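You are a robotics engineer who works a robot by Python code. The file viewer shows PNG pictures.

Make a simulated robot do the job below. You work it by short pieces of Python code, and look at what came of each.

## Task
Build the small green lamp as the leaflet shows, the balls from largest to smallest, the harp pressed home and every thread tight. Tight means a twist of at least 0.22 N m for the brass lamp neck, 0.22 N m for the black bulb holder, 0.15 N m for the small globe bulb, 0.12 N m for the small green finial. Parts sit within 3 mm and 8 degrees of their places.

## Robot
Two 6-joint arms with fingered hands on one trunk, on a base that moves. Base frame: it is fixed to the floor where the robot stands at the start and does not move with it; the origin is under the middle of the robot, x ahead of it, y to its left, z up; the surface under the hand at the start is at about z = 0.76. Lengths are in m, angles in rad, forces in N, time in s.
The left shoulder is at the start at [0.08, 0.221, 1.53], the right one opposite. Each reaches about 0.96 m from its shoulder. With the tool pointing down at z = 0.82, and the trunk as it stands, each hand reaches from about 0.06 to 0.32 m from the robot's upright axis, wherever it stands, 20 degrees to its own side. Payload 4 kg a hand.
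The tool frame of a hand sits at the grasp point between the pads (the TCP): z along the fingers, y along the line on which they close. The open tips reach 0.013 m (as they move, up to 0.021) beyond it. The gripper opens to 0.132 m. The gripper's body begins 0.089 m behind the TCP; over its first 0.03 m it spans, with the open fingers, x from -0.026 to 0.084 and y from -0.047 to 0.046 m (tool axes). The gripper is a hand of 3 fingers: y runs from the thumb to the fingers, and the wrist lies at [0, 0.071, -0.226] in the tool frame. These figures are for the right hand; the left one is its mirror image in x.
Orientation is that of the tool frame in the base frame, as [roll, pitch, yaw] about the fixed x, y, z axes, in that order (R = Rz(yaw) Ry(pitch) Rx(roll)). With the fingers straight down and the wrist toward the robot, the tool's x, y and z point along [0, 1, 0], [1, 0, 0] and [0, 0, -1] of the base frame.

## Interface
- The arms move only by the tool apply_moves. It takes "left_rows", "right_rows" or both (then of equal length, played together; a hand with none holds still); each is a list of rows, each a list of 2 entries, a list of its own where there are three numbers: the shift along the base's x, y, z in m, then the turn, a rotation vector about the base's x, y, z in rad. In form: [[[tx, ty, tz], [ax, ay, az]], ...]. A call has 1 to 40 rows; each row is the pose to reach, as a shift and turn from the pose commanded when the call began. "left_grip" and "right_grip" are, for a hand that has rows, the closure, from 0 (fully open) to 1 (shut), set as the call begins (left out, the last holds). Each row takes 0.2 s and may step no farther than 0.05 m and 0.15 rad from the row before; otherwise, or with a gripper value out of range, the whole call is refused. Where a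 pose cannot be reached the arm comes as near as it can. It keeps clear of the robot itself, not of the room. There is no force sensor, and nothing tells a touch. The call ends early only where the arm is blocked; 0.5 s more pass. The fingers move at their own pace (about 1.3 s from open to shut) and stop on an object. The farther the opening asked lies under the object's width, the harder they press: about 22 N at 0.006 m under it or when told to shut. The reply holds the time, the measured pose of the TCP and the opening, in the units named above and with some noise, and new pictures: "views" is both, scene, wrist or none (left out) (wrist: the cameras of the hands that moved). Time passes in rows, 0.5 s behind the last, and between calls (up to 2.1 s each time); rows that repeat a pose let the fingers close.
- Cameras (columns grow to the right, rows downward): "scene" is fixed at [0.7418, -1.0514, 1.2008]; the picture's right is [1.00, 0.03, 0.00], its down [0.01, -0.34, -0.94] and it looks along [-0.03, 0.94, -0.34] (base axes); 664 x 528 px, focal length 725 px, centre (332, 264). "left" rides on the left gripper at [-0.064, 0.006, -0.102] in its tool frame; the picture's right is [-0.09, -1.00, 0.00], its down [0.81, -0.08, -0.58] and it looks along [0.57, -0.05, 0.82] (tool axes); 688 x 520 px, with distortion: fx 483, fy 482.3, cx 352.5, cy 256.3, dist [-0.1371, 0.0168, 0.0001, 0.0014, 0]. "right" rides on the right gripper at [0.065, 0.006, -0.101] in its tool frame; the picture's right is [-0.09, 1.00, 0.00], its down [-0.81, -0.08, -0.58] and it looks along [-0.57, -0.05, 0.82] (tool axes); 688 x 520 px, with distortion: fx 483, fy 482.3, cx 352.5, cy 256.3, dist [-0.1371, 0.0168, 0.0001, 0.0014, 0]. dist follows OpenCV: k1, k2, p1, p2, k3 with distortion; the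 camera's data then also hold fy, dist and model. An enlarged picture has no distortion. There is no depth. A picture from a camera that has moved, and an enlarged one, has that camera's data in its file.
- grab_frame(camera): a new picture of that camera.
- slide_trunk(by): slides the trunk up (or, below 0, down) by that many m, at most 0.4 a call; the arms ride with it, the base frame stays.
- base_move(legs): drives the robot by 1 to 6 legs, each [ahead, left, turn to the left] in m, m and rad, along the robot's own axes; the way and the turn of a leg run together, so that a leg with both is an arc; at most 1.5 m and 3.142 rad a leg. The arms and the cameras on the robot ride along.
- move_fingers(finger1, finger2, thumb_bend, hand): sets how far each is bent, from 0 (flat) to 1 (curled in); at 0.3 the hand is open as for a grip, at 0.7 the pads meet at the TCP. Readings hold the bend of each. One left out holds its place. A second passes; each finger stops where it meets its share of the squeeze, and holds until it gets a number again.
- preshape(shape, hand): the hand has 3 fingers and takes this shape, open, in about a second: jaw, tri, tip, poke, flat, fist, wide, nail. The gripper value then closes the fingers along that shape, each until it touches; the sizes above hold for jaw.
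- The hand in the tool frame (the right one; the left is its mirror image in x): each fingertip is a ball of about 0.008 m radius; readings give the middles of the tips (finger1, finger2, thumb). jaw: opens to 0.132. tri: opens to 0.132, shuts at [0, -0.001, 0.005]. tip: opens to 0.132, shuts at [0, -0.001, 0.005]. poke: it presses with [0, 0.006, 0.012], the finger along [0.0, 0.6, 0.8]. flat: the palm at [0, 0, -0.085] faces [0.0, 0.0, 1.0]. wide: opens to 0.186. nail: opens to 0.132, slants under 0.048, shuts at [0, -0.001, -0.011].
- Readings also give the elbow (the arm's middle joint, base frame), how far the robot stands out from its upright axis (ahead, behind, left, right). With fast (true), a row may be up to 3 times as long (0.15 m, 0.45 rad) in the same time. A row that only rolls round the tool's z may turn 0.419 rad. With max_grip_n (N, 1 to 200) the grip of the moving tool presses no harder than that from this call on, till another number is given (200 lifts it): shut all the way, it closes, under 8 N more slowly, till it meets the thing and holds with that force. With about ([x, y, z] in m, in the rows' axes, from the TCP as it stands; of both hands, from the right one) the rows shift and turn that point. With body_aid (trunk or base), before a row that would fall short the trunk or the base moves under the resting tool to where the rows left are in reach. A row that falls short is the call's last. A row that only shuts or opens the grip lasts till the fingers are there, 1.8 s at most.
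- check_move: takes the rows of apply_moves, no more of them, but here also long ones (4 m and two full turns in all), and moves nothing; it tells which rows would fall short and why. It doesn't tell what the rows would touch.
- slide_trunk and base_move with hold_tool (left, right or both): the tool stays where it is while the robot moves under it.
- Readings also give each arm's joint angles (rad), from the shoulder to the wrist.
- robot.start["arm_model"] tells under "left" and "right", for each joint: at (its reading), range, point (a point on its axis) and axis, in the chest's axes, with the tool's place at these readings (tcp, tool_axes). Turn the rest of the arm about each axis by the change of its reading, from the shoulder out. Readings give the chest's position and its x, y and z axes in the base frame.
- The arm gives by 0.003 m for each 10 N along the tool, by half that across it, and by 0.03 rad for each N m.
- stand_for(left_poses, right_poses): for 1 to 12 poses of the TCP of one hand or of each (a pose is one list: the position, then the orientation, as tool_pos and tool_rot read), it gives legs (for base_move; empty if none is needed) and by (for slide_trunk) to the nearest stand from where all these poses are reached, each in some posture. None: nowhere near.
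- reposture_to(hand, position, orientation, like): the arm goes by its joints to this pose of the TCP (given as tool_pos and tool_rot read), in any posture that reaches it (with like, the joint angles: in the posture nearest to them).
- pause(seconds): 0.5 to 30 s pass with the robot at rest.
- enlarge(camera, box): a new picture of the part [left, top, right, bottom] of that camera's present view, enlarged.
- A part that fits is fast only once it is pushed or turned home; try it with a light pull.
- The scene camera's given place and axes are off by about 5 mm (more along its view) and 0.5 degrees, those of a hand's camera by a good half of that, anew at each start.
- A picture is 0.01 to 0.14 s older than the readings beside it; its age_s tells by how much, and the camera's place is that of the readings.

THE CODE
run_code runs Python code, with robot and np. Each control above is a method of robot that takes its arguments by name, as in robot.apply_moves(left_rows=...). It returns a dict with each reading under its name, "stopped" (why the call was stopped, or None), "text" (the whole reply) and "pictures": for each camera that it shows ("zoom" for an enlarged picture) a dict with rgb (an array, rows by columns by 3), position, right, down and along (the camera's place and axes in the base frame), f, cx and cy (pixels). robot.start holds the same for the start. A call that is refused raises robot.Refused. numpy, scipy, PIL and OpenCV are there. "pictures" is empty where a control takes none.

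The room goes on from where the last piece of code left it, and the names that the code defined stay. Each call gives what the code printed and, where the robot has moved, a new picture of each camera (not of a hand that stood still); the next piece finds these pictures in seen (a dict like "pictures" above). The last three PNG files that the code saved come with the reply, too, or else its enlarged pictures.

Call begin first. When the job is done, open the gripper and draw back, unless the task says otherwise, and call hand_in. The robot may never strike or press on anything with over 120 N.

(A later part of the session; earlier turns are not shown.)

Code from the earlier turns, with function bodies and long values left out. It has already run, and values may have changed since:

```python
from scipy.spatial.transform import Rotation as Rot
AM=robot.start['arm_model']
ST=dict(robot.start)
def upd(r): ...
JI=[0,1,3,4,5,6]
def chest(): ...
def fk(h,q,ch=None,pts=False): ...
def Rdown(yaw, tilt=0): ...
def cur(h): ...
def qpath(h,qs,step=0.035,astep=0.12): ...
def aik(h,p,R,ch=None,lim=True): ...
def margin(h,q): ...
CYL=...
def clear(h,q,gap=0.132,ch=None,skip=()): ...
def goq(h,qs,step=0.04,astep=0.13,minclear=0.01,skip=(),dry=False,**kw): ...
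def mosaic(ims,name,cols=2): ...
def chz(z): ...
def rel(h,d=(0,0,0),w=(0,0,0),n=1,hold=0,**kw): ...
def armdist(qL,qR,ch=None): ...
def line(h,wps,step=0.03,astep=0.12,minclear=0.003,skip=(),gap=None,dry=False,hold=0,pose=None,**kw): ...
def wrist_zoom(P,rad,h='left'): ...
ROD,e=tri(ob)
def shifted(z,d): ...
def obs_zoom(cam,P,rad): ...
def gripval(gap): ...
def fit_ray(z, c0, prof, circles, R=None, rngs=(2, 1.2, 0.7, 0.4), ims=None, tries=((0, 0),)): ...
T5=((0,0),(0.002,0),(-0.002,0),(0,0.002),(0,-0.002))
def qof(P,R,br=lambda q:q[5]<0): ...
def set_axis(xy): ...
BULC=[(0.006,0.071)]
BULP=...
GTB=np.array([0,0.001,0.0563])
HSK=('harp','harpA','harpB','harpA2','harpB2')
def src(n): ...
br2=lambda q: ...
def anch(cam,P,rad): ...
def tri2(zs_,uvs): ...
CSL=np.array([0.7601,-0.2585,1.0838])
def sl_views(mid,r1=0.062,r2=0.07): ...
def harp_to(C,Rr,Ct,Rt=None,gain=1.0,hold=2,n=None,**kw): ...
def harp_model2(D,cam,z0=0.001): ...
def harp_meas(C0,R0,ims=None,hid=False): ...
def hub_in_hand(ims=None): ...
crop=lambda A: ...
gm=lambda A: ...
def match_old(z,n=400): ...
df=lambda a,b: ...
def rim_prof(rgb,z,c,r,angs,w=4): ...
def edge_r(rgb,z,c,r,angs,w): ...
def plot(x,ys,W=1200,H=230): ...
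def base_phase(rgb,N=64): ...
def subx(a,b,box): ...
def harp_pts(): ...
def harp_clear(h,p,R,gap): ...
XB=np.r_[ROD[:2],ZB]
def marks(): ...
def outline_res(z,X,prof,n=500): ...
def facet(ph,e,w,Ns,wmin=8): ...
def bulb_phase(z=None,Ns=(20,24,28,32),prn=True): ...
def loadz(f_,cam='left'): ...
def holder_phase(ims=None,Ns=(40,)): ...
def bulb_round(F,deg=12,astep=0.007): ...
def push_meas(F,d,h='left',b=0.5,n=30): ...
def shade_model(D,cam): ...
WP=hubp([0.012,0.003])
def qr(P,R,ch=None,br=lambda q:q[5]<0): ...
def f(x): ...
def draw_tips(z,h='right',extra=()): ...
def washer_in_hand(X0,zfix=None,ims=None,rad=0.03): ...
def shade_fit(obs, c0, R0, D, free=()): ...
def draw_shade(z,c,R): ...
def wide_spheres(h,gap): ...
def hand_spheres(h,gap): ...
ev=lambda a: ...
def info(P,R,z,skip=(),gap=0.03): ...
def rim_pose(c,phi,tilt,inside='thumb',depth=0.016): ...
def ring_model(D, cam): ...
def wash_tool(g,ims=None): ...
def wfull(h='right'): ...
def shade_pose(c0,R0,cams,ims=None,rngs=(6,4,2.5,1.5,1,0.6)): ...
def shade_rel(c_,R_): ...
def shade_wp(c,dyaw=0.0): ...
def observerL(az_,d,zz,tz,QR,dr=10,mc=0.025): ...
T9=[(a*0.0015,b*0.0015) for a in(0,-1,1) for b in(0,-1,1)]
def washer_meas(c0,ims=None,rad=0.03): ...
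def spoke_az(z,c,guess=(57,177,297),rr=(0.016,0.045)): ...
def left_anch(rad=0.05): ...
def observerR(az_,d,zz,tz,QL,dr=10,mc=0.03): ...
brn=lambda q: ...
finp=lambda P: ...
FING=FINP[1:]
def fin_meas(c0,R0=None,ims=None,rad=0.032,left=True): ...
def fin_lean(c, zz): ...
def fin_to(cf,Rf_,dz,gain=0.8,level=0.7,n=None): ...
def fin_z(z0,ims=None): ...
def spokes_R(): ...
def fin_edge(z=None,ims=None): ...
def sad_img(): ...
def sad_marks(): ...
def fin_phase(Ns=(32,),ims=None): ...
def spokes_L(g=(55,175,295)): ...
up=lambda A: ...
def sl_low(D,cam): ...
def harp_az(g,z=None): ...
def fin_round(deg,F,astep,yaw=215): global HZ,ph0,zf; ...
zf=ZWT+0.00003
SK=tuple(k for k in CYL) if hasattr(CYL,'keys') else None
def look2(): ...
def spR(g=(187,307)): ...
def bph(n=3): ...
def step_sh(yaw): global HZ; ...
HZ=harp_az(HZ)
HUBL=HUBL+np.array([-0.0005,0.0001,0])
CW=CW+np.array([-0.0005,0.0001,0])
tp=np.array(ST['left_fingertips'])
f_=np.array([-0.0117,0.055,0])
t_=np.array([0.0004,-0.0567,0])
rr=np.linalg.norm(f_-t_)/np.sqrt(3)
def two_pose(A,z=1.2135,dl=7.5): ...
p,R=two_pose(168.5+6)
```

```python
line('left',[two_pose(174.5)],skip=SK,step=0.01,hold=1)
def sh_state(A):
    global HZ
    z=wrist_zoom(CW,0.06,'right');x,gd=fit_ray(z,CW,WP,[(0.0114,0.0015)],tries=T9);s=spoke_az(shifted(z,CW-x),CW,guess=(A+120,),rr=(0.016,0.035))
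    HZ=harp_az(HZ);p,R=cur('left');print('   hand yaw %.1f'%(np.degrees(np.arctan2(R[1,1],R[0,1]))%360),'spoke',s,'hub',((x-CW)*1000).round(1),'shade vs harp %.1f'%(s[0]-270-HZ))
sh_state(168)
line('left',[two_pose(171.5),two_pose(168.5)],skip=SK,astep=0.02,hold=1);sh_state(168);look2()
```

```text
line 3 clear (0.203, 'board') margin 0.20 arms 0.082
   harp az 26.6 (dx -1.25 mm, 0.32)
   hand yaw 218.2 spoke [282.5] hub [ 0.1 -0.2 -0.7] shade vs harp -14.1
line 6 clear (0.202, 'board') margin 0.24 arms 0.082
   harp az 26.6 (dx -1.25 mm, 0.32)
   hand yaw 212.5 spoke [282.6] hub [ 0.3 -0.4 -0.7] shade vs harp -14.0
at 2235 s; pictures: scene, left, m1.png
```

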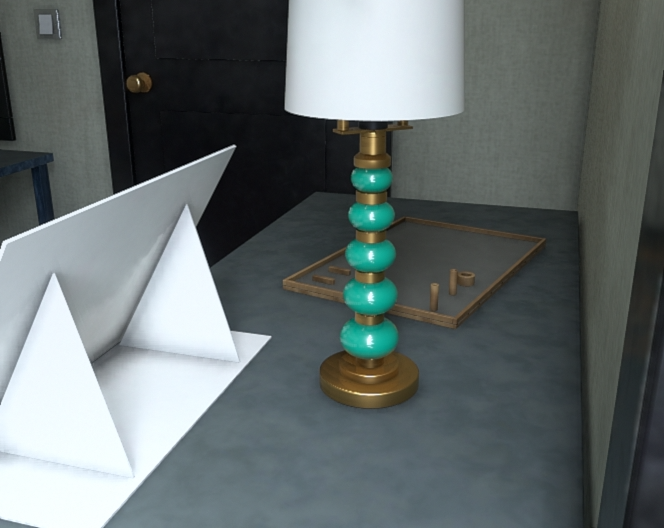

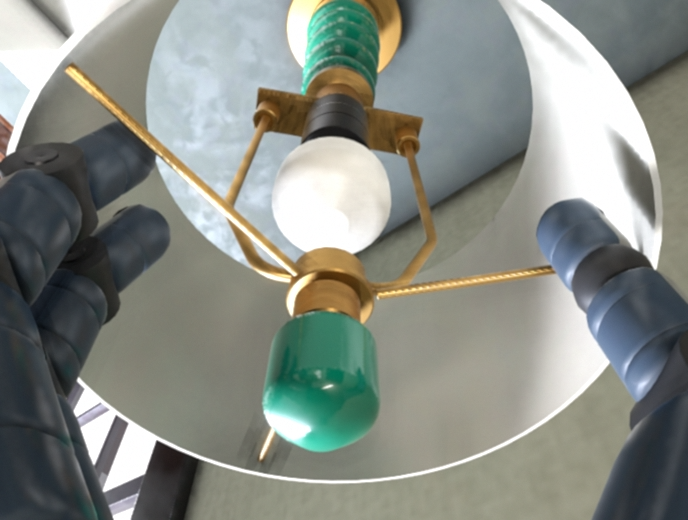

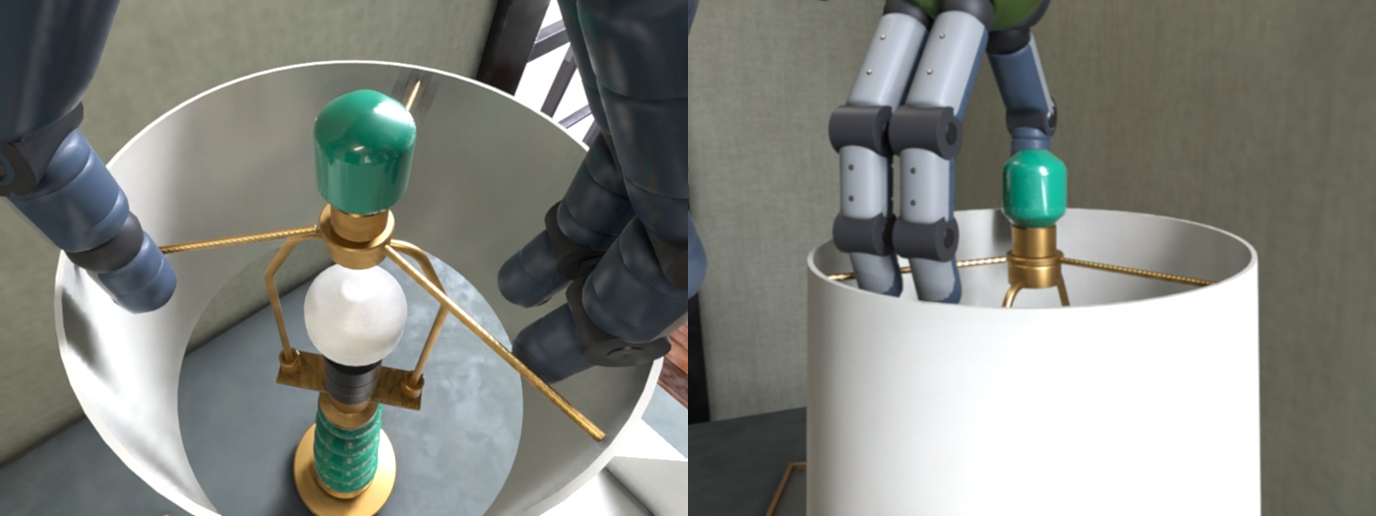

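```python
def sh_state(A):
    global HZ
    z=wrist_zoom(CW,0.06,'right');x,gd=fit_ray(z,CW,WP,[(0.0114,0.0015)],tries=T9)
    zl=wrist_zoom(CW,0.085);X0=np.r_[HUBL[:2],zf];xl,g=fit_ray(zl,X0,FING,[],tries=T5);s=spoke_az(shifted(zl,X0-xl),CW,guess=(A,),rr=(0.065,0.08))
    HZ=harp_az(HZ);p,R=cur('left');print('   hand yaw %.1f'%(np.degrees(np.arctan2(R[1,1],R[0,1]))%360),'spoke',s,round(g,2),'hub',((x-CW)*1000).round(1),'shade vs harp %.1f'%(s[0]-150-HZ));return s[0],x-CW
sh_state(168)
for a in (166,163.5):
    line('left',[two_pose(a)],skip=SK,astep=0.015,hold=1);s,d=sh_state(a)
    if np.linalg.norm(d[:2])>0.002: break
look2()
```

```text
harp az 26.6 (dx -1.25 mm, 0.32)
   hand yaw 212.5 spoke [167.4] 0.71 hub [ 0.3 -0.4 -0.7] shade vs harp -9.2
line 4 clear (0.2, 'wall') margin 0.29 arms 0.085
   harp az 26.6 (dx -1.25 mm, 0.35)
   hand yaw 209.9 spoke [165.1] 0.86 hub [ 0.3 -0.4 -0.8] shade vs harp -11.5
line 4 clear (0.197, 'wall') margin 0.31 arms 0.086
   harp az 26.5 (dx -1.25 mm, 0.36)
   hand yaw 207.5 spoke [163.4] 1.0 hub [ 0.5 -0.5 -0.8] shade vs harp -13.1
at 2237 s; pictures: scene, left, m1.png
```

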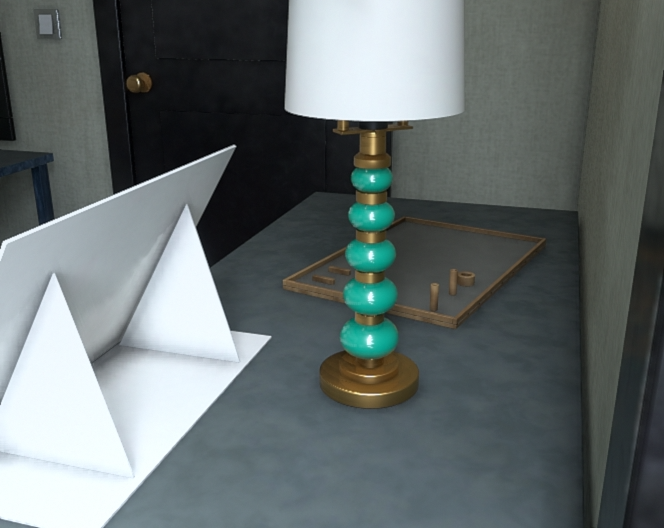

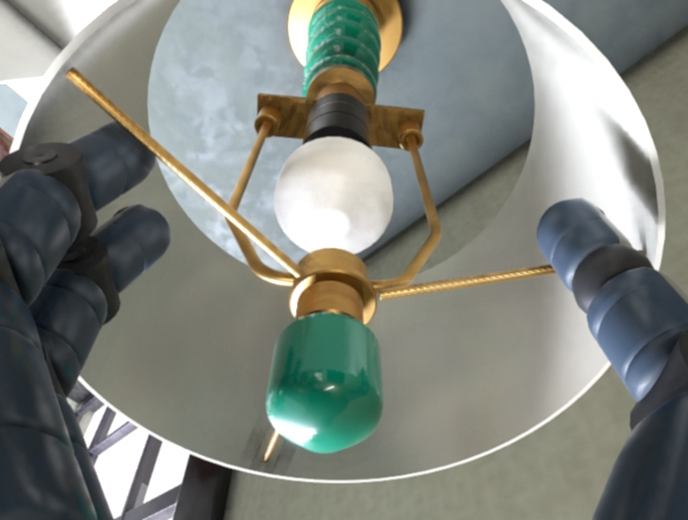

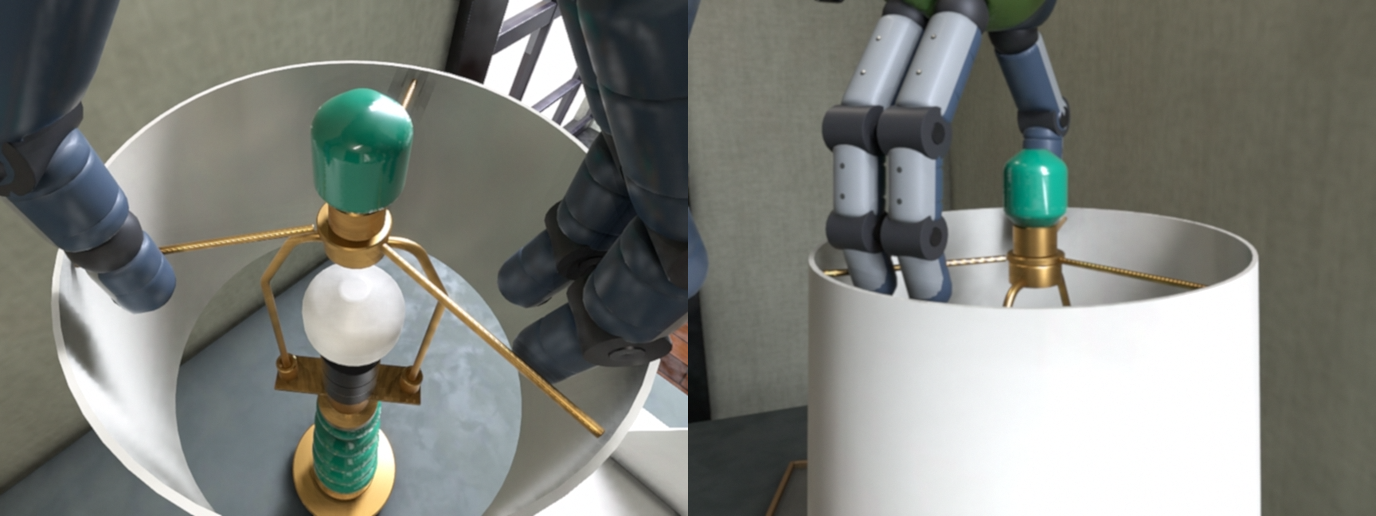

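```python
for a in (158,151,144,137,130,125):
    line('left',[two_pose(a)],skip=SK,astep=0.015,hold=1);s,d=sh_state(a)
    if np.linalg.norm(d[:2])>0.002: break
look2()
```

```text
line 7 clear (0.191, 'wall') margin 0.33 arms 0.086
   harp az 26.4 (dx -1.25 mm, 0.38)
   hand yaw 201.6 spoke [157.4] 1.0 hub [ 0.6 -0.7 -0.8] shade vs harp -19.0
line 9 clear (0.184, 'wall') margin 0.38 arms 0.089
   harp az 26.1 (dx -1.25 mm, 0.44)
   hand yaw 194.5 spoke [151.8] 0.96 hub [ 0.8 -0.8 -0.6] shade vs harp -24.3
line 8 clear (0.179, 'wall') margin 0.44 arms 0.094
   harp az 23.7 (dx -0.23 mm, 0.43)
   hand yaw 187.9 spoke [144.6] 0.8 hub [ 0.7 -0.6  0. ] shade vs harp -29.1
line 9 clear (0.173, 'wall') margin 0.48 arms 0.100
   harp az 34.8 (dx -0.78 mm, 0.13)
   hand yaw 180.3 spoke [124.7] 0.17 hub [ 4.  -2.9  1.2] shade vs harp -60.1
at 2246 s; pictures: scene, left, m1.png
```

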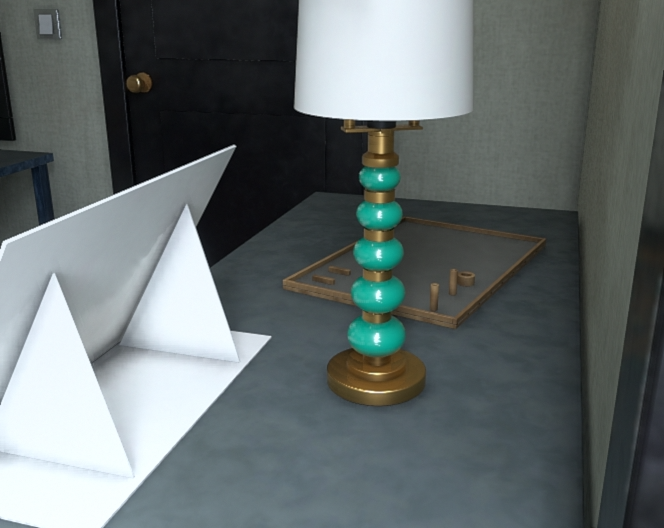

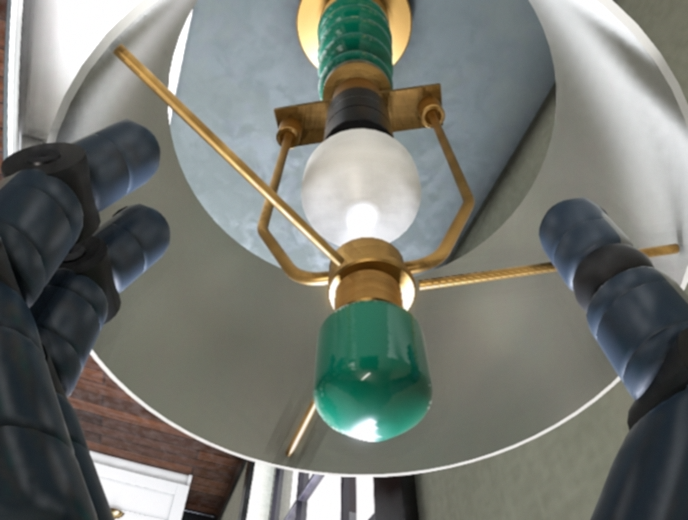

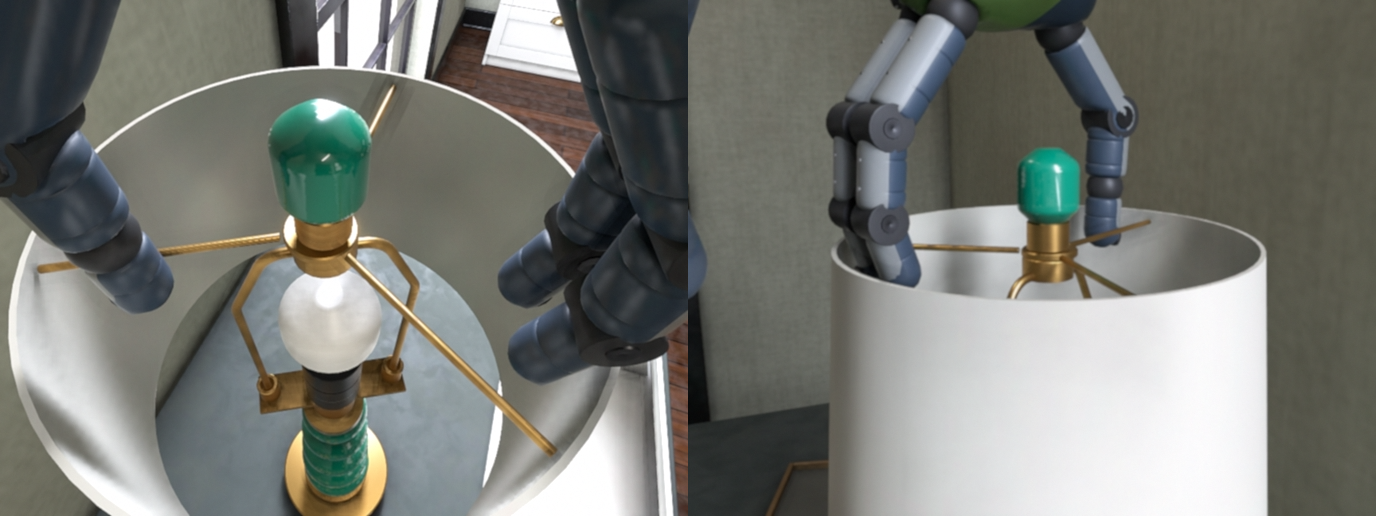

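```python
line('left',[two_pose(140)],skip=SK,astep=0.015,hold=1)
line('left',[two_pose(140,1.275)],skip=SK,step=0.012,hold=1)
upd(robot.pause(seconds=1.0))
ims=[]
z=wrist_zoom(CW,0.11);ims.append(z['rgb'][::-1,::-1])
z=wrist_zoom(CW,0.11,'right');ims.append(z['rgb'][::-1,::-1])
ims.append(obs_zoom('scene',np.r_[ROD[:2],1.068],0.05)['rgb']);ims.append(obs_zoom('scene',np.r_[ROD[:2],0.79],0.07)['rgb'])
mosaic(ims,'m1.png',2)
print(ROD,CSL,HUBL,CW,XB);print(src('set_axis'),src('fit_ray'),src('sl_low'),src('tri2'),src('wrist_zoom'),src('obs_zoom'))
```

```text
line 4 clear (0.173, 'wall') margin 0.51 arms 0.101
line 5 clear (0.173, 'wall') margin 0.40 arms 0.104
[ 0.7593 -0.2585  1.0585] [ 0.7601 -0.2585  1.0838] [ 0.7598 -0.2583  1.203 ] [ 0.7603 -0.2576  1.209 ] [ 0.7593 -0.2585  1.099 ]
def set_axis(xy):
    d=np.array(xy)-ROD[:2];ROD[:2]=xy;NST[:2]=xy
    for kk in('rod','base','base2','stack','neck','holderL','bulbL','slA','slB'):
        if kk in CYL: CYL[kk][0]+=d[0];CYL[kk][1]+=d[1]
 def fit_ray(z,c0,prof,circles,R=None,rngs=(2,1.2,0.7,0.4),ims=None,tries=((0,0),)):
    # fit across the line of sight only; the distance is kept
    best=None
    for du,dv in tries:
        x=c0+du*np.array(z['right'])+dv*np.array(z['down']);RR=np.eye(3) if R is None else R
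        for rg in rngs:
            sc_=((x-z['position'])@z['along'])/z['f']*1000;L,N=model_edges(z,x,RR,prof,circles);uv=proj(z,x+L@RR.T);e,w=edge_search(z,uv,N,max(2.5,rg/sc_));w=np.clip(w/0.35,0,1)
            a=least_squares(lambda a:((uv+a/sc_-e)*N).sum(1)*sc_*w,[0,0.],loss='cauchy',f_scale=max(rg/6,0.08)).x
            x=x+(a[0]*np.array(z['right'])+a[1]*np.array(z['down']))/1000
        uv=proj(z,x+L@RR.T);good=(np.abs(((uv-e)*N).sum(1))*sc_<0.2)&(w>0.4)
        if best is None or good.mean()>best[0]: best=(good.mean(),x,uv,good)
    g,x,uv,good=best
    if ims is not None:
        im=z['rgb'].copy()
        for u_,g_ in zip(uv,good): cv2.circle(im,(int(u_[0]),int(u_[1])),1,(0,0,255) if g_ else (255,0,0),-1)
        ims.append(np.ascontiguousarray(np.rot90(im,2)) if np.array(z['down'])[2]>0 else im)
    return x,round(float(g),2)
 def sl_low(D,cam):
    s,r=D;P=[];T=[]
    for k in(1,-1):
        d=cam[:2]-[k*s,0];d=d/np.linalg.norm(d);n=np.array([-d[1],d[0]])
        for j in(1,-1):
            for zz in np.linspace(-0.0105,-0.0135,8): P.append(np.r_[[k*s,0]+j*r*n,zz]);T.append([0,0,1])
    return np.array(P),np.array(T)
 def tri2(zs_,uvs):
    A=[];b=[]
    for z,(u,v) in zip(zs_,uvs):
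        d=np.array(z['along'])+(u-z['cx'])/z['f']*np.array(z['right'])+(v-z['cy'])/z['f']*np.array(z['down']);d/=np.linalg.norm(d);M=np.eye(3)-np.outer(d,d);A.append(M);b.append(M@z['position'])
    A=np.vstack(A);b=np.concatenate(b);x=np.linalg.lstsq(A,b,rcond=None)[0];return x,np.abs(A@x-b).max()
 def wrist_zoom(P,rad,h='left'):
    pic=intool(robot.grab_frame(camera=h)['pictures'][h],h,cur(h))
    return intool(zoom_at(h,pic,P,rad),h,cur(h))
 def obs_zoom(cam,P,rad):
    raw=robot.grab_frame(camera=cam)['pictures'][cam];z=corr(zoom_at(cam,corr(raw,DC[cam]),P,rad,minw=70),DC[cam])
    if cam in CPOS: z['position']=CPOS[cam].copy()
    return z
at 2250 s; pictures: scene, left, m1.png
```

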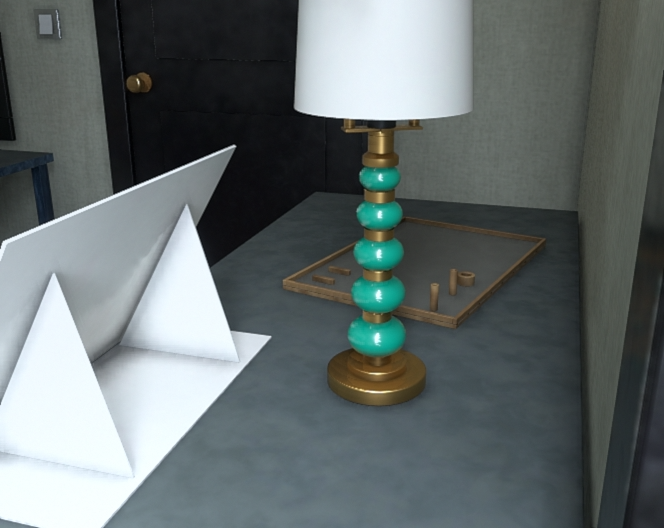

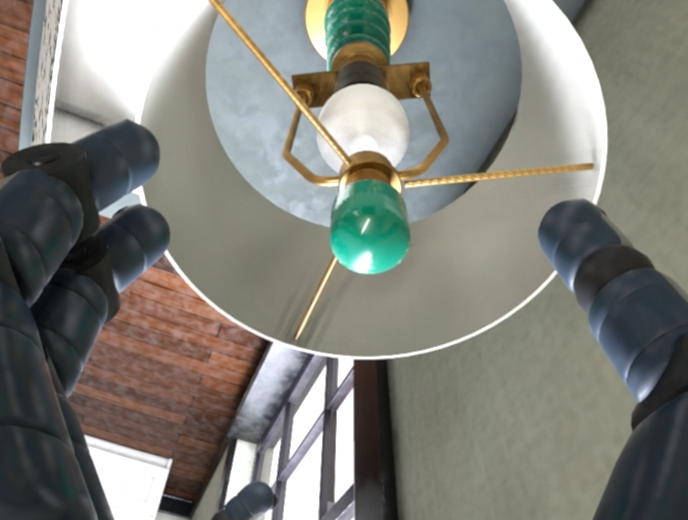

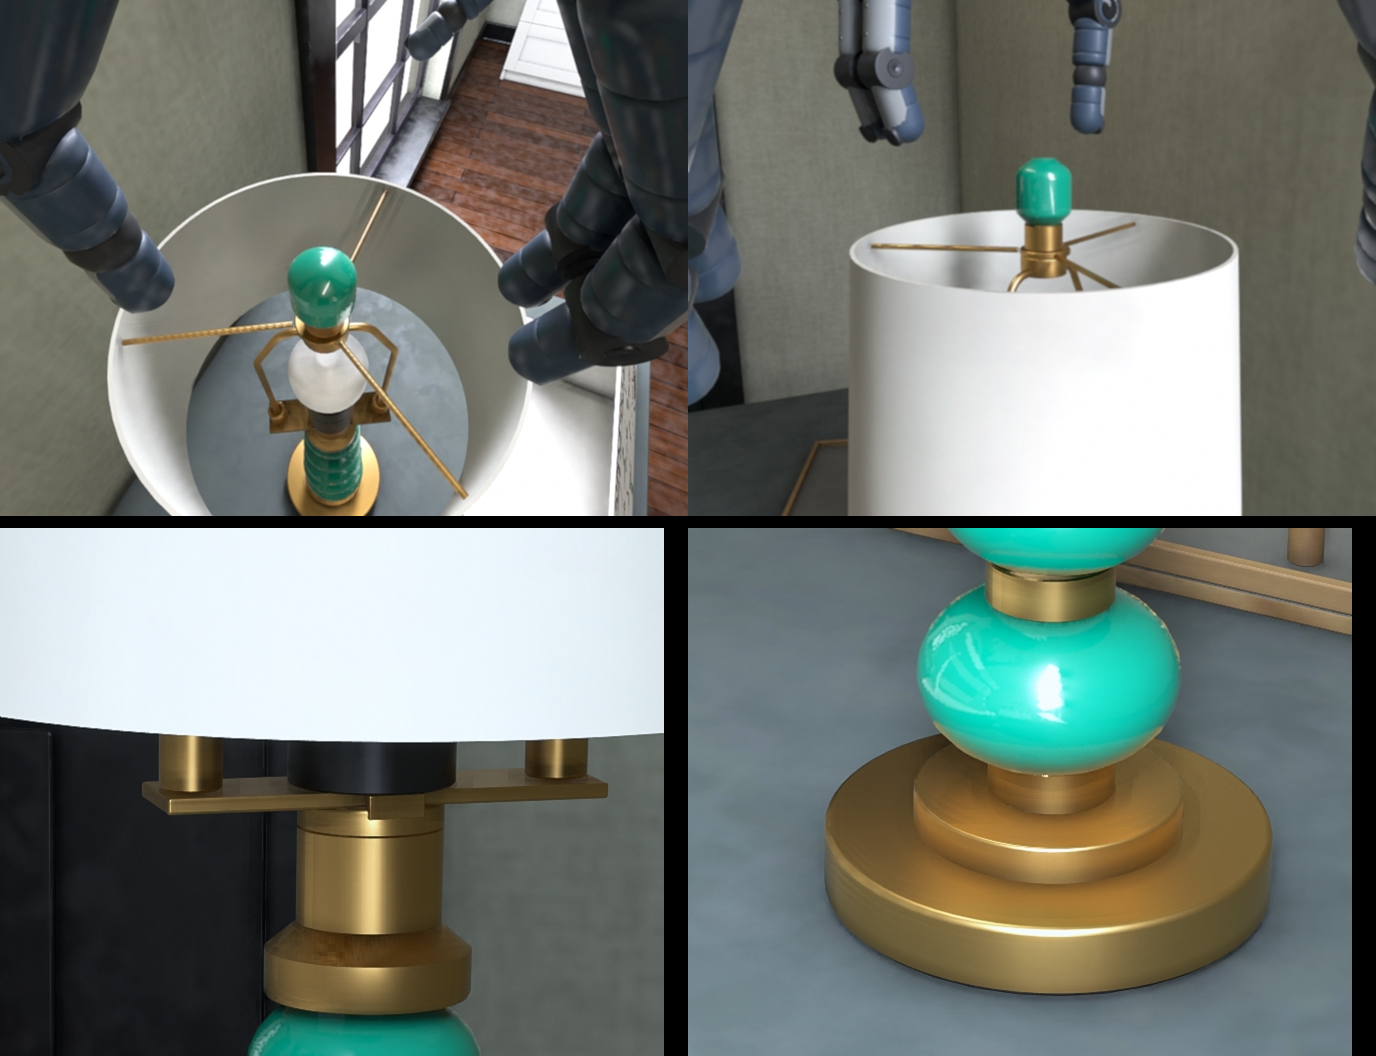

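```python
X0=np.r_[HUBL[:2]+[0.008,0.006],zf]
G=[(a*0.002,b*0.002) for a in range(-2,3) for b in range(-2,3)]
ims=[]
zl=wrist_zoom(X0+[0,0,0.025],0.03);xl,g=fit_ray(zl,X0,FING,[],tries=G,ims=ims);print(xl,g)
d=xl-zl['position'];XL=zl['position']+d*(zf-zl['position'][2])/d[2];print('left',XL)
zr_=wrist_zoom(X0+[0,0,0.025],0.035,'right');xr,g=fit_ray(zr_,XL,FING,[],tries=G,ims=ims);print('right',xr,g)
mosaic(ims,'m1.png',2)
print(BULP,BULC,GTB)
```

```text
[ 0.7683 -0.2527  1.2108] 0.87
left [ 0.7683 -0.2528  1.2105]
right [ 0.7688 -0.2533  1.2104] 0.88
[(0.0172, 0.04), (0.0206, 0.044), (0.0218, 0.0465), (0.0218, 0.057), (0.0211, 0.06), (0.0199, 0.062), (0.0181, 0.0642), (0.006, 0.0715)] [(0.006, 0.071)] [0.     0.001  0.0563]
at 2250 s; pictures: m1.png
```

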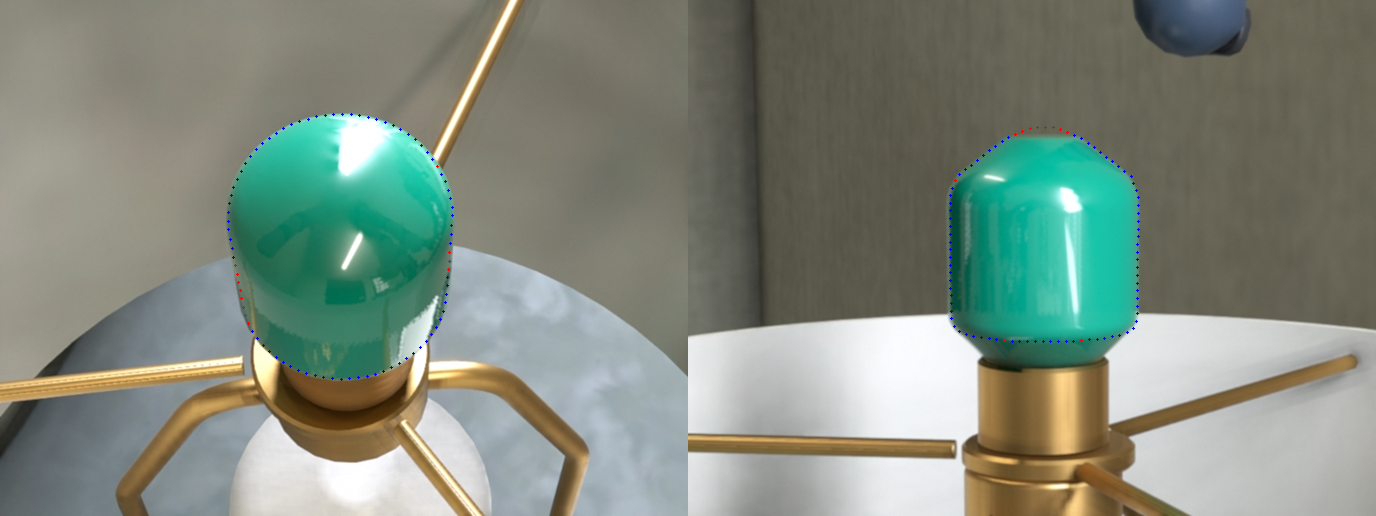

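```python
def move_lamp(d):
    global HUBL,CW,CSL,XB
    d=np.r_[d[:2],0];set_axis(ROD[:2]+d[:2]);HUBL=HUBL+d;CW=CW+d;CSL=CSL+d;XB=XB+d
    for kk in ('tubeA','tubeB','shadeL')+HSK:
        if kk in CYL and abs(CYL[kk][0]-0.76)<0.08 and abs(CYL[kk][1]+0.255)<0.08: CYL[kk][0]+=d[0];CYL[kk][1]+=d[1]
print(CYL)
d=XL-np.r_[HUBL[:2],zf];move_lamp(d);ROD[0]-=0.0005;CSL[0]-=0.0005;XB[0]-=0.0005
HZ=harp_az(18);print(spokes_L((18,138,258)))
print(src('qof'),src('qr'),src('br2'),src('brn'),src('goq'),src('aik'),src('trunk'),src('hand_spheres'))
print(chest(),ST['left_joint angles'],ST['right_joint angles'])
```

```text
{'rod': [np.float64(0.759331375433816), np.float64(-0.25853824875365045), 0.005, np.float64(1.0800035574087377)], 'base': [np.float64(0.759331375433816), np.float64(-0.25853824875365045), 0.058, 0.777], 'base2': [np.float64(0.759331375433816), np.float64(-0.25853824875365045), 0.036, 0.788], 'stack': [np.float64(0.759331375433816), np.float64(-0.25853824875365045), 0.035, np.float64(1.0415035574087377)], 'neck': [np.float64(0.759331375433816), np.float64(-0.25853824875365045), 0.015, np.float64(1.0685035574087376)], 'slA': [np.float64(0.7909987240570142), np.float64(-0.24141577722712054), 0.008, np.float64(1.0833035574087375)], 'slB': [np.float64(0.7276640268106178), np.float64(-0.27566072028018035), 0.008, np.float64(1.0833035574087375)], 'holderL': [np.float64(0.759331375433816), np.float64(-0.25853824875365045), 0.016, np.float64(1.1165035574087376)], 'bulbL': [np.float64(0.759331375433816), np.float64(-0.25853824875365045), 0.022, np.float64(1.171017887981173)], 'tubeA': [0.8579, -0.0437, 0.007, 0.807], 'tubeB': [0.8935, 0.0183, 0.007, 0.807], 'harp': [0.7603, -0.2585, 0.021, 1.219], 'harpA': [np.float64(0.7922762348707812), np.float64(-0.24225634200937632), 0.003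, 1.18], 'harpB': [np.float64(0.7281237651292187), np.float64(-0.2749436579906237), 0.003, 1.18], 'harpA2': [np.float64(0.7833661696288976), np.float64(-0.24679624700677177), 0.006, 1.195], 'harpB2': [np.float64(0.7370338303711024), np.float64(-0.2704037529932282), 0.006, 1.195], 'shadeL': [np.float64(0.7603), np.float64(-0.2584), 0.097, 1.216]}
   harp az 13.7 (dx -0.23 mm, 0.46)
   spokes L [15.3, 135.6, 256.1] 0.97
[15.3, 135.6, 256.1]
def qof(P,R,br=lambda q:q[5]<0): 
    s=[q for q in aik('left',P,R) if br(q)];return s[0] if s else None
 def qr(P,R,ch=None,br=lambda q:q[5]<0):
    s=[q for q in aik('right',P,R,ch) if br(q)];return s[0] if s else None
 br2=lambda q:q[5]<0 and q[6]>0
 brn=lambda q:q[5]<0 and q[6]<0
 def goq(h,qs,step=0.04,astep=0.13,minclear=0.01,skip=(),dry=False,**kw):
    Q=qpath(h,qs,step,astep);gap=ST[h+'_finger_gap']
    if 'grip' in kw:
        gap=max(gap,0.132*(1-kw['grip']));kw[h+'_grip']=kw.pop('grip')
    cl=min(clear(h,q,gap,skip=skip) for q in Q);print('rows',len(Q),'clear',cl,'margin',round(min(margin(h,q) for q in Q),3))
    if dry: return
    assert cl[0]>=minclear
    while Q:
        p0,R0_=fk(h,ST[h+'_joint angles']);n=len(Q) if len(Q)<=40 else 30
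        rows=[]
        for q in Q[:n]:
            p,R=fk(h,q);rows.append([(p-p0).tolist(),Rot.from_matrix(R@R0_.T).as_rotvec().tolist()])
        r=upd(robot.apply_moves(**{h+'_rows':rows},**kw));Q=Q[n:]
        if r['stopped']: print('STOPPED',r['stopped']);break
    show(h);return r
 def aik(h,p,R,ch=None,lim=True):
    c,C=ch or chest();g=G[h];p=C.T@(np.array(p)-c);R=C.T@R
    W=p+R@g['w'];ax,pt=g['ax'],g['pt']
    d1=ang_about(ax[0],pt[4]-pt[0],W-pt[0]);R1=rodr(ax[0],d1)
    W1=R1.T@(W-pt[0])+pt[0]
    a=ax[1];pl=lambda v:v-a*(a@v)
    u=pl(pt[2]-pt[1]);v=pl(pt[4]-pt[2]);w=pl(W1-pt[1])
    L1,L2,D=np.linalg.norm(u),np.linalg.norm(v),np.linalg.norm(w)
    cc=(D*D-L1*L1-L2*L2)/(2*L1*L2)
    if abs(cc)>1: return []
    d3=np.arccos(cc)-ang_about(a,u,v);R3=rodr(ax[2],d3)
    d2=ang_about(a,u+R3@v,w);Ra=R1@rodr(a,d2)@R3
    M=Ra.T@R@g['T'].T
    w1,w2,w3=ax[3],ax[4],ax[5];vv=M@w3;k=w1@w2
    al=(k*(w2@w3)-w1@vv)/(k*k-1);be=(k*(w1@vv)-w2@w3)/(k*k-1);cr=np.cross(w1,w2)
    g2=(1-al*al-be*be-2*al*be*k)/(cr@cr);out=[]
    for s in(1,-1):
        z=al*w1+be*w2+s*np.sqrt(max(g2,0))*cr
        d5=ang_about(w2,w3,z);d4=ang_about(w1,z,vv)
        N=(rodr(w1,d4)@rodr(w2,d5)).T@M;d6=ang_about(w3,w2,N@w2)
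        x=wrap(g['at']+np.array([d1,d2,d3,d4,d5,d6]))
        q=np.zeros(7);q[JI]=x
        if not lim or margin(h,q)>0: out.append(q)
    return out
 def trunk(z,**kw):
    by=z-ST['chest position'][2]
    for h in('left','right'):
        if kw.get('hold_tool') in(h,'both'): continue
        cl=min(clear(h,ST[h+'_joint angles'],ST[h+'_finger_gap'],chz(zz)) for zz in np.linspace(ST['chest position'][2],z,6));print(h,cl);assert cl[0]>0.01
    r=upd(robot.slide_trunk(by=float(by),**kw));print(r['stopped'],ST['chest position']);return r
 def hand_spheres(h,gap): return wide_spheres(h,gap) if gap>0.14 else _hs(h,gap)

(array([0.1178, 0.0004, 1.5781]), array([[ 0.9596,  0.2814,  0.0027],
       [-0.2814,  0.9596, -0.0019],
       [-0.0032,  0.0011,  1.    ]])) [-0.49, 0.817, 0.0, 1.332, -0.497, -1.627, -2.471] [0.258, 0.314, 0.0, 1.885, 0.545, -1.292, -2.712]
at 2250 s; pictures: 4561_zoom.png, 4563_zoom.png
```

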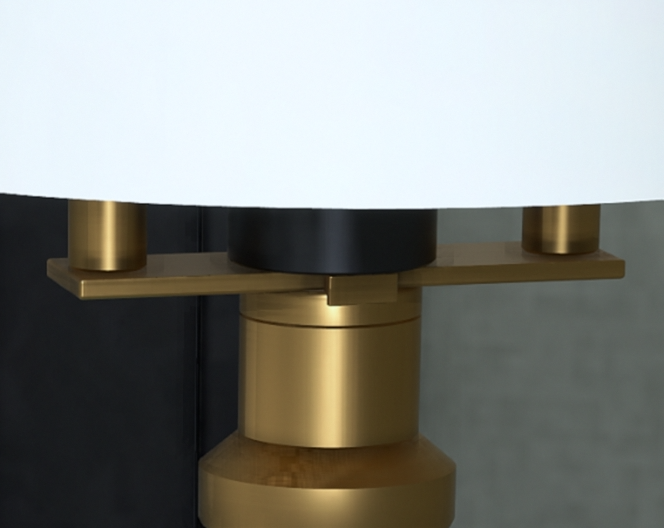

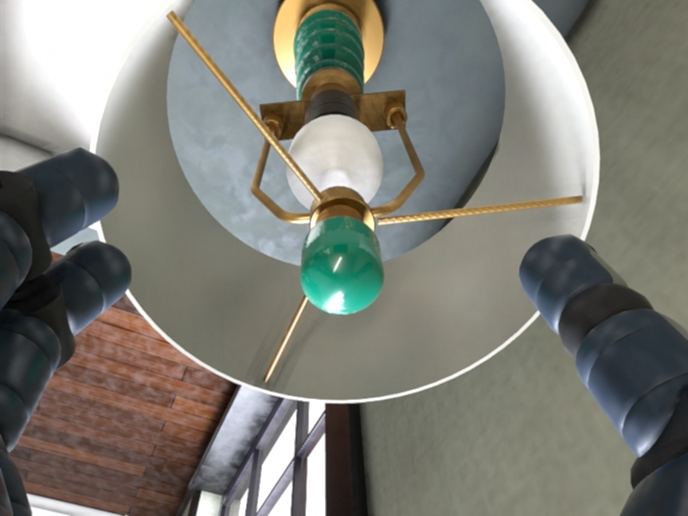

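```python
CYL['tubeA'][:2]=[0.8579,-0.0437];CYL['tubeB'][:2]=[0.8935,0.0183]
for k,s_ in (('harpA',0.036),('harpB',-0.036),('harpA2',0.026),('harpB2',-0.026),('slA',0.036),('slB',-0.036)): CYL[k][:2]=list(HUBL[:2]+s_*ev(HZ)[:2])
CYL['finL']=[HUBL[0],HUBL[1],0.013,1.2535];SK=tuple(CYL)
for cz in (1.50,1.54,1.578,1.62):
    for yaw in (52,90,106,292,338):
        for zz in (1.17,1.29):
            s=aik('left',np.r_[HUBL[:2],zz],Rdown(np.radians(yaw)),chz(cz))
            print(cz,yaw,zz,[(q.round(2).tolist(),round(margin('left',q),2),clear('left',q,0.07,chz(cz),skip=SK)) for q in s if q[5]<0])
```

```text
Traceback (most recent call last):
  File "code366", line 7, in <module>
    s=aik('left',np.r_[HUBL[:2],zz],Rdown(np.radians(yaw)),chz(cz))
  File "code8", line 19, in aik
    c,C=ch or chest();g=G[h];p=C.T@(np.array(p)-c);R=C.T@R
                        ~^^^
TypeError: list indices must be integers or slices, not str
at 2250 s; pictures: none, as the robot has not moved
```

```python
import linecache
TR25=G
G={}
for h in('left','right'):
    m=AM[h];ax=[np.array(m['axis'][i])/np.linalg.norm(m['axis'][i]) for i in JI];pt=[np.array(m['point'][i]) for i in JI]
    T_=Rot.from_matrix(np.array(m['tool_axes']).T).as_matrix()
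    G[h]=dict(ax=ax,pt=pt,at=np.array(m['at'])[JI],T=T_,tcp=np.array(m['tcp']),w=T_.T@(pt[4]-np.array(m['tcp'])),lo=np.array([m['range'][i][0] for i in JI]),hi=np.array([m['range'][i][1] for i in JI]))
    print(h,fk(h,ST[h+'_joint angles'])[0]-cur(h)[0],G[h]['lo'],G[h]['hi'])
for cz in (1.50,1.54,1.578):
    for yaw in (52,90,106,292,338):
        for zz in (1.17,1.29):
            s=aik('left',np.r_[HUBL[:2],zz],Rdown(np.radians(yaw)),chz(cz))
            print(cz,yaw,zz,[(q.round(2).tolist(),round(float(margin('left',q)),2),clear('left',q,0.07,chz(cz),skip=SK)) for q in s if q[5]<0])
```

```text
left [-0.0046  0.0012  0.0047] [-1.8675 -1.1519  0.0349 -2.8623 -2.0071 -3.002 ] [1.8675 2.1642 2.5656 2.8623 2.0071 3.002 ]
right [-0.0042  0.0022  0.0038] [-1.8675 -1.1519  0.0349 -2.8623 -2.0071 -3.002 ] [1.8675 2.1642 2.5656 2.8623 2.0071 3.002 ]
1.5 52 1.17 [([-0.32, 1.04, 0.0, 0.8, 0.72, -1.81, 1.7], 0.2, (0.146, 'wall'))]
1.5 52 1.29 [([-0.32, 1.18, 0.0, 0.87, 0.77, -1.96, 1.85], 0.04, (0.146, 'wall'))]
1.5 90 1.17 [([-0.34, 0.87, 0.0, 1.13, 0.55, -1.55, 2.31], 0.46, (0.146, 'wall'))]
1.5 90 1.29 [([-0.34, 1.03, 0.0, 1.18, 0.56, -1.73, 2.42], 0.28, (0.146, 'wall'))]
1.5 106 1.17 [([-0.36, 0.83, 0.0, 1.21, 0.4, -1.46, 2.57], 0.43, (0.155, 'wall'))]
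1.5 106 1.29 [([-0.36, 1.0, 0.0, 1.26, 0.4, -1.66, 2.66], 0.35, (0.155, 'wall'))]
1.5 292 1.17 []
1.5 292 1.29 []
1.5 338 1.17 []
1.5 338 1.29 []
1.54 52 1.17 [([-0.32, 1.02, 0.0, 0.72, 0.71, -1.74, 1.64], 0.27, (0.146, 'wall'))]
1.54 52 1.29 [([-0.32, 1.12, 0.0, 0.87, 0.75, -1.92, 1.81], 0.09, (0.146, 'wall'))]
1.54 90 1.17 [([-0.34, 0.83, 0.0, 1.08, 0.55, -1.47, 2.27], 0.53, (0.146, 'wall'))]
1.54 90 1.29 [([-0.34, 0.97, 0.0, 1.18, 0.55, -1.67, 2.39], 0.33, (0.146, 'wall'))]
1.54 106 1.17 [([-0.36, 0.79, 0.0, 1.17, 0.41, -1.38, 2.54], 0.46, (0.155, 'wall'))]
1.54 106 1.29 [([-0.36, 0.93, 0.0, 1.26, 0.4, -1.6, 2.63], 0.37, (0.155, 'wall'))]
1.54 292 1.17 []
1.54 292 1.29 []
1.54 338 1.17 []
1.54 338 1.29 []
1.578 52 1.17 [([-0.32, 1.02, 0.0, 0.62, 0.7, -1.65, 1.57], 0.35, (0.146, 'wall'))]
1.578 52 1.29 [([-0.32, 1.08, 0.0, 0.84, 0.74, -1.87, 1.76], 0.13, (0.146, 'wall'))]
1.578 90 1.17 [([-0.34, 0.81, 0.0, 1.01, 0.56, -1.4, 2.22], 0.61, (0.146, 'wall'))]
1.578 90 1.29 [([-0.34, 0.92, 0.0, 1.16, 0.55, -1.62, 2.36], 0.39, (0.146, 'wall'))]
1.578 106 1.17 [([-0.36, 0.76, 0.0, 1.11, 0.41, -1.3, 2.5], 0.5, (0.155, 'wall'))]
1.578 106 1.29 [([-0.36, 0.88, 0.0, 1.24, 0.4, -1.53, 2.61], 0.4, (0.155, 'wall'))]
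1.578 292 1.17 []
1.578 292 1.29 []
1.578 338 1.17 []
1.578 338 1.29 []
at 2250 s; pictures: none, as the robot has not moved
```

```python
def pathchk(h,qs):
    Q=qpath(h,qs,0.04,0.13);oth=ST[('right' if h=='left' else 'left')+'_joint angles']
    print(len(Q),min(clear(h,q,ST[h+'_finger_gap']) for q in Q),round(min(margin(h,q) for q in Q),2),round(min(armdist(q,oth) if h=='left' else armdist(oth,q) for q in Q),3))
PA=np.r_[HUBL[:2]+[-0.02,0.08],1.35]
qa=qof(PA,Rdown(np.radians(184)),brn);qb=qof(PA,Rdown(np.radians(98)),br2);qc=qof(np.r_[HUBL[:2],1.33],Rdown(np.radians(98)),br2)
print(qa,qb,qc)
pathchk('left',[qa,qb,qc])
```

```text
[-0.4276  0.8279  0.      1.5572 -0.4853 -1.8181 -2.6182] [-0.2576  0.8386  0.      1.5338  0.5454 -1.8423  2.5479] [-0.35    0.9528  0.      1.2226  0.4794 -1.6362  2.5126]
46 (0.059, 'finL') 0.16 0.126
at 2250 s; pictures: none, as the robot has not moved
```

```python
goq('left',[qa,qb,qc],grip=gripval(0.062))
line('left',[(np.r_[HUBL[:2],1.29],Rdown(np.radians(99)))],skip=SK,hold=1)
ims=[]
z=wrist_zoom(CW,0.11);ims.append(z['rgb'][::-1,::-1])
z=wrist_zoom(CW+[0,0,0.06],0.12,'right');ims.append(z['rgb'][::-1,::-1])
mosaic(ims,'m1.png',2);print(ST['left_fingertips'],ST['left_finger_gap'],ST['left_joint angles'])
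```

```text
rows 46 clear (0.059, 'finL') margin 0.165
left pos [ 0.7705 -0.2551  1.3282] rot [-3.141 -0.005 -2.999] gap 0.0618 q [-0.353  0.949  0.     1.236  0.478 -1.641  2.524] t 2260.5
line 2 clear (0.149, 'wall') margin 0.41 arms 0.123
[[-0.012, 0.0392, 0.005], [0.012, 0.039, 0.0043], [-0.0002, -0.0403, 0.0048]] 0.0618 [-0.354, 0.887, 0.0, 1.234, 0.466, -1.576, 2.501]
at 2262 s; pictures: scene, left, m1.png
```

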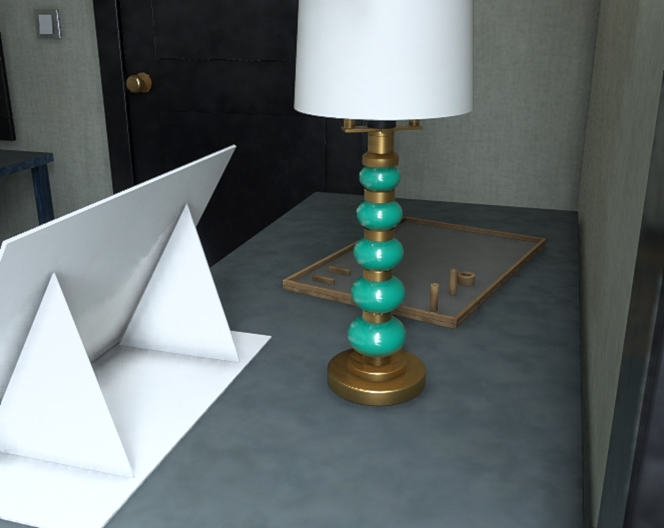

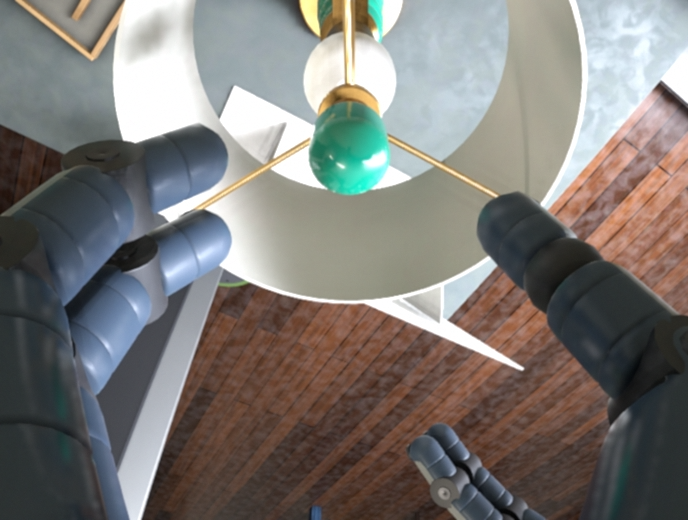

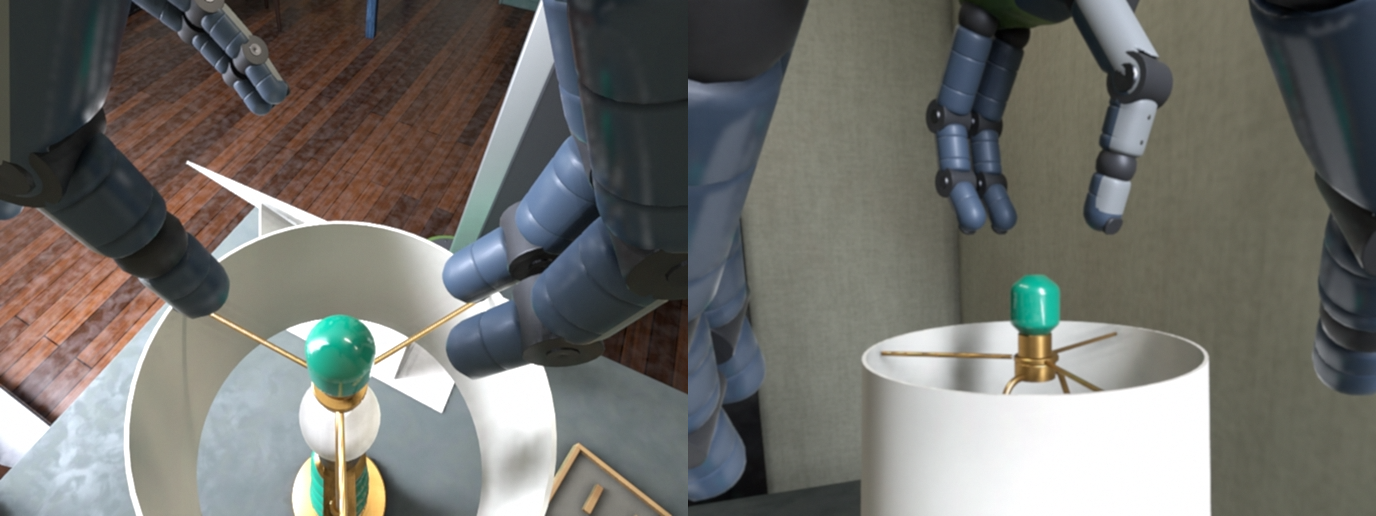

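```python
def fin_off():
    p,R=cur('left');X0=np.r_[HUBL[:2],zf];z=wrist_zoom(X0+[0,0,0.025],0.03);x,g=fit_ray(z,X0,FING,[],tries=T9);d=x-z['position'];x=z['position']+d*(zf-z['position'][2])/d[2]
    e=R.T@(x-p);print('finial in tool',(e*1000).round(1),g,'tcp',p);return e
def look3(P=None):
    ims=[]
    z=robot.grab_frame(camera='left')['pictures']['left'];ims.append(z['rgb'][::-1,::-1])
    z=wrist_zoom(CW+[0,0,0.03],0.07,'right');ims.append(z['rgb'][::-1,::-1])
    mosaic(ims,'m1.png',2)
line('left',[(np.r_[HUBL[:2],1.243],Rdown(np.radians(99)))],skip=SK,step=0.016,hold=1);e=fin_off()
p,R=cur('left');rel('left',R@np.r_[e[0],e[1]-0.001,0]*0.9,hold=1);e=fin_off()
rel('left',[0,0,-0.032],n=4,hold=1);look3();print(cur('left')[0])
```

```text
line 3 clear (0.148, 'wall') margin 0.47 arms 0.107
finial in tool [ 0.4 -0.6 34.4] 0.68 tcp [ 0.7689 -0.2517  1.2449]
finial in tool [ 0.   0.9 32.7] 0.57 tcp [ 0.7686 -0.2531  1.2432]
[ 0.7677 -0.2531  1.2116]
at 2264 s; pictures: scene, left, m1.png
```

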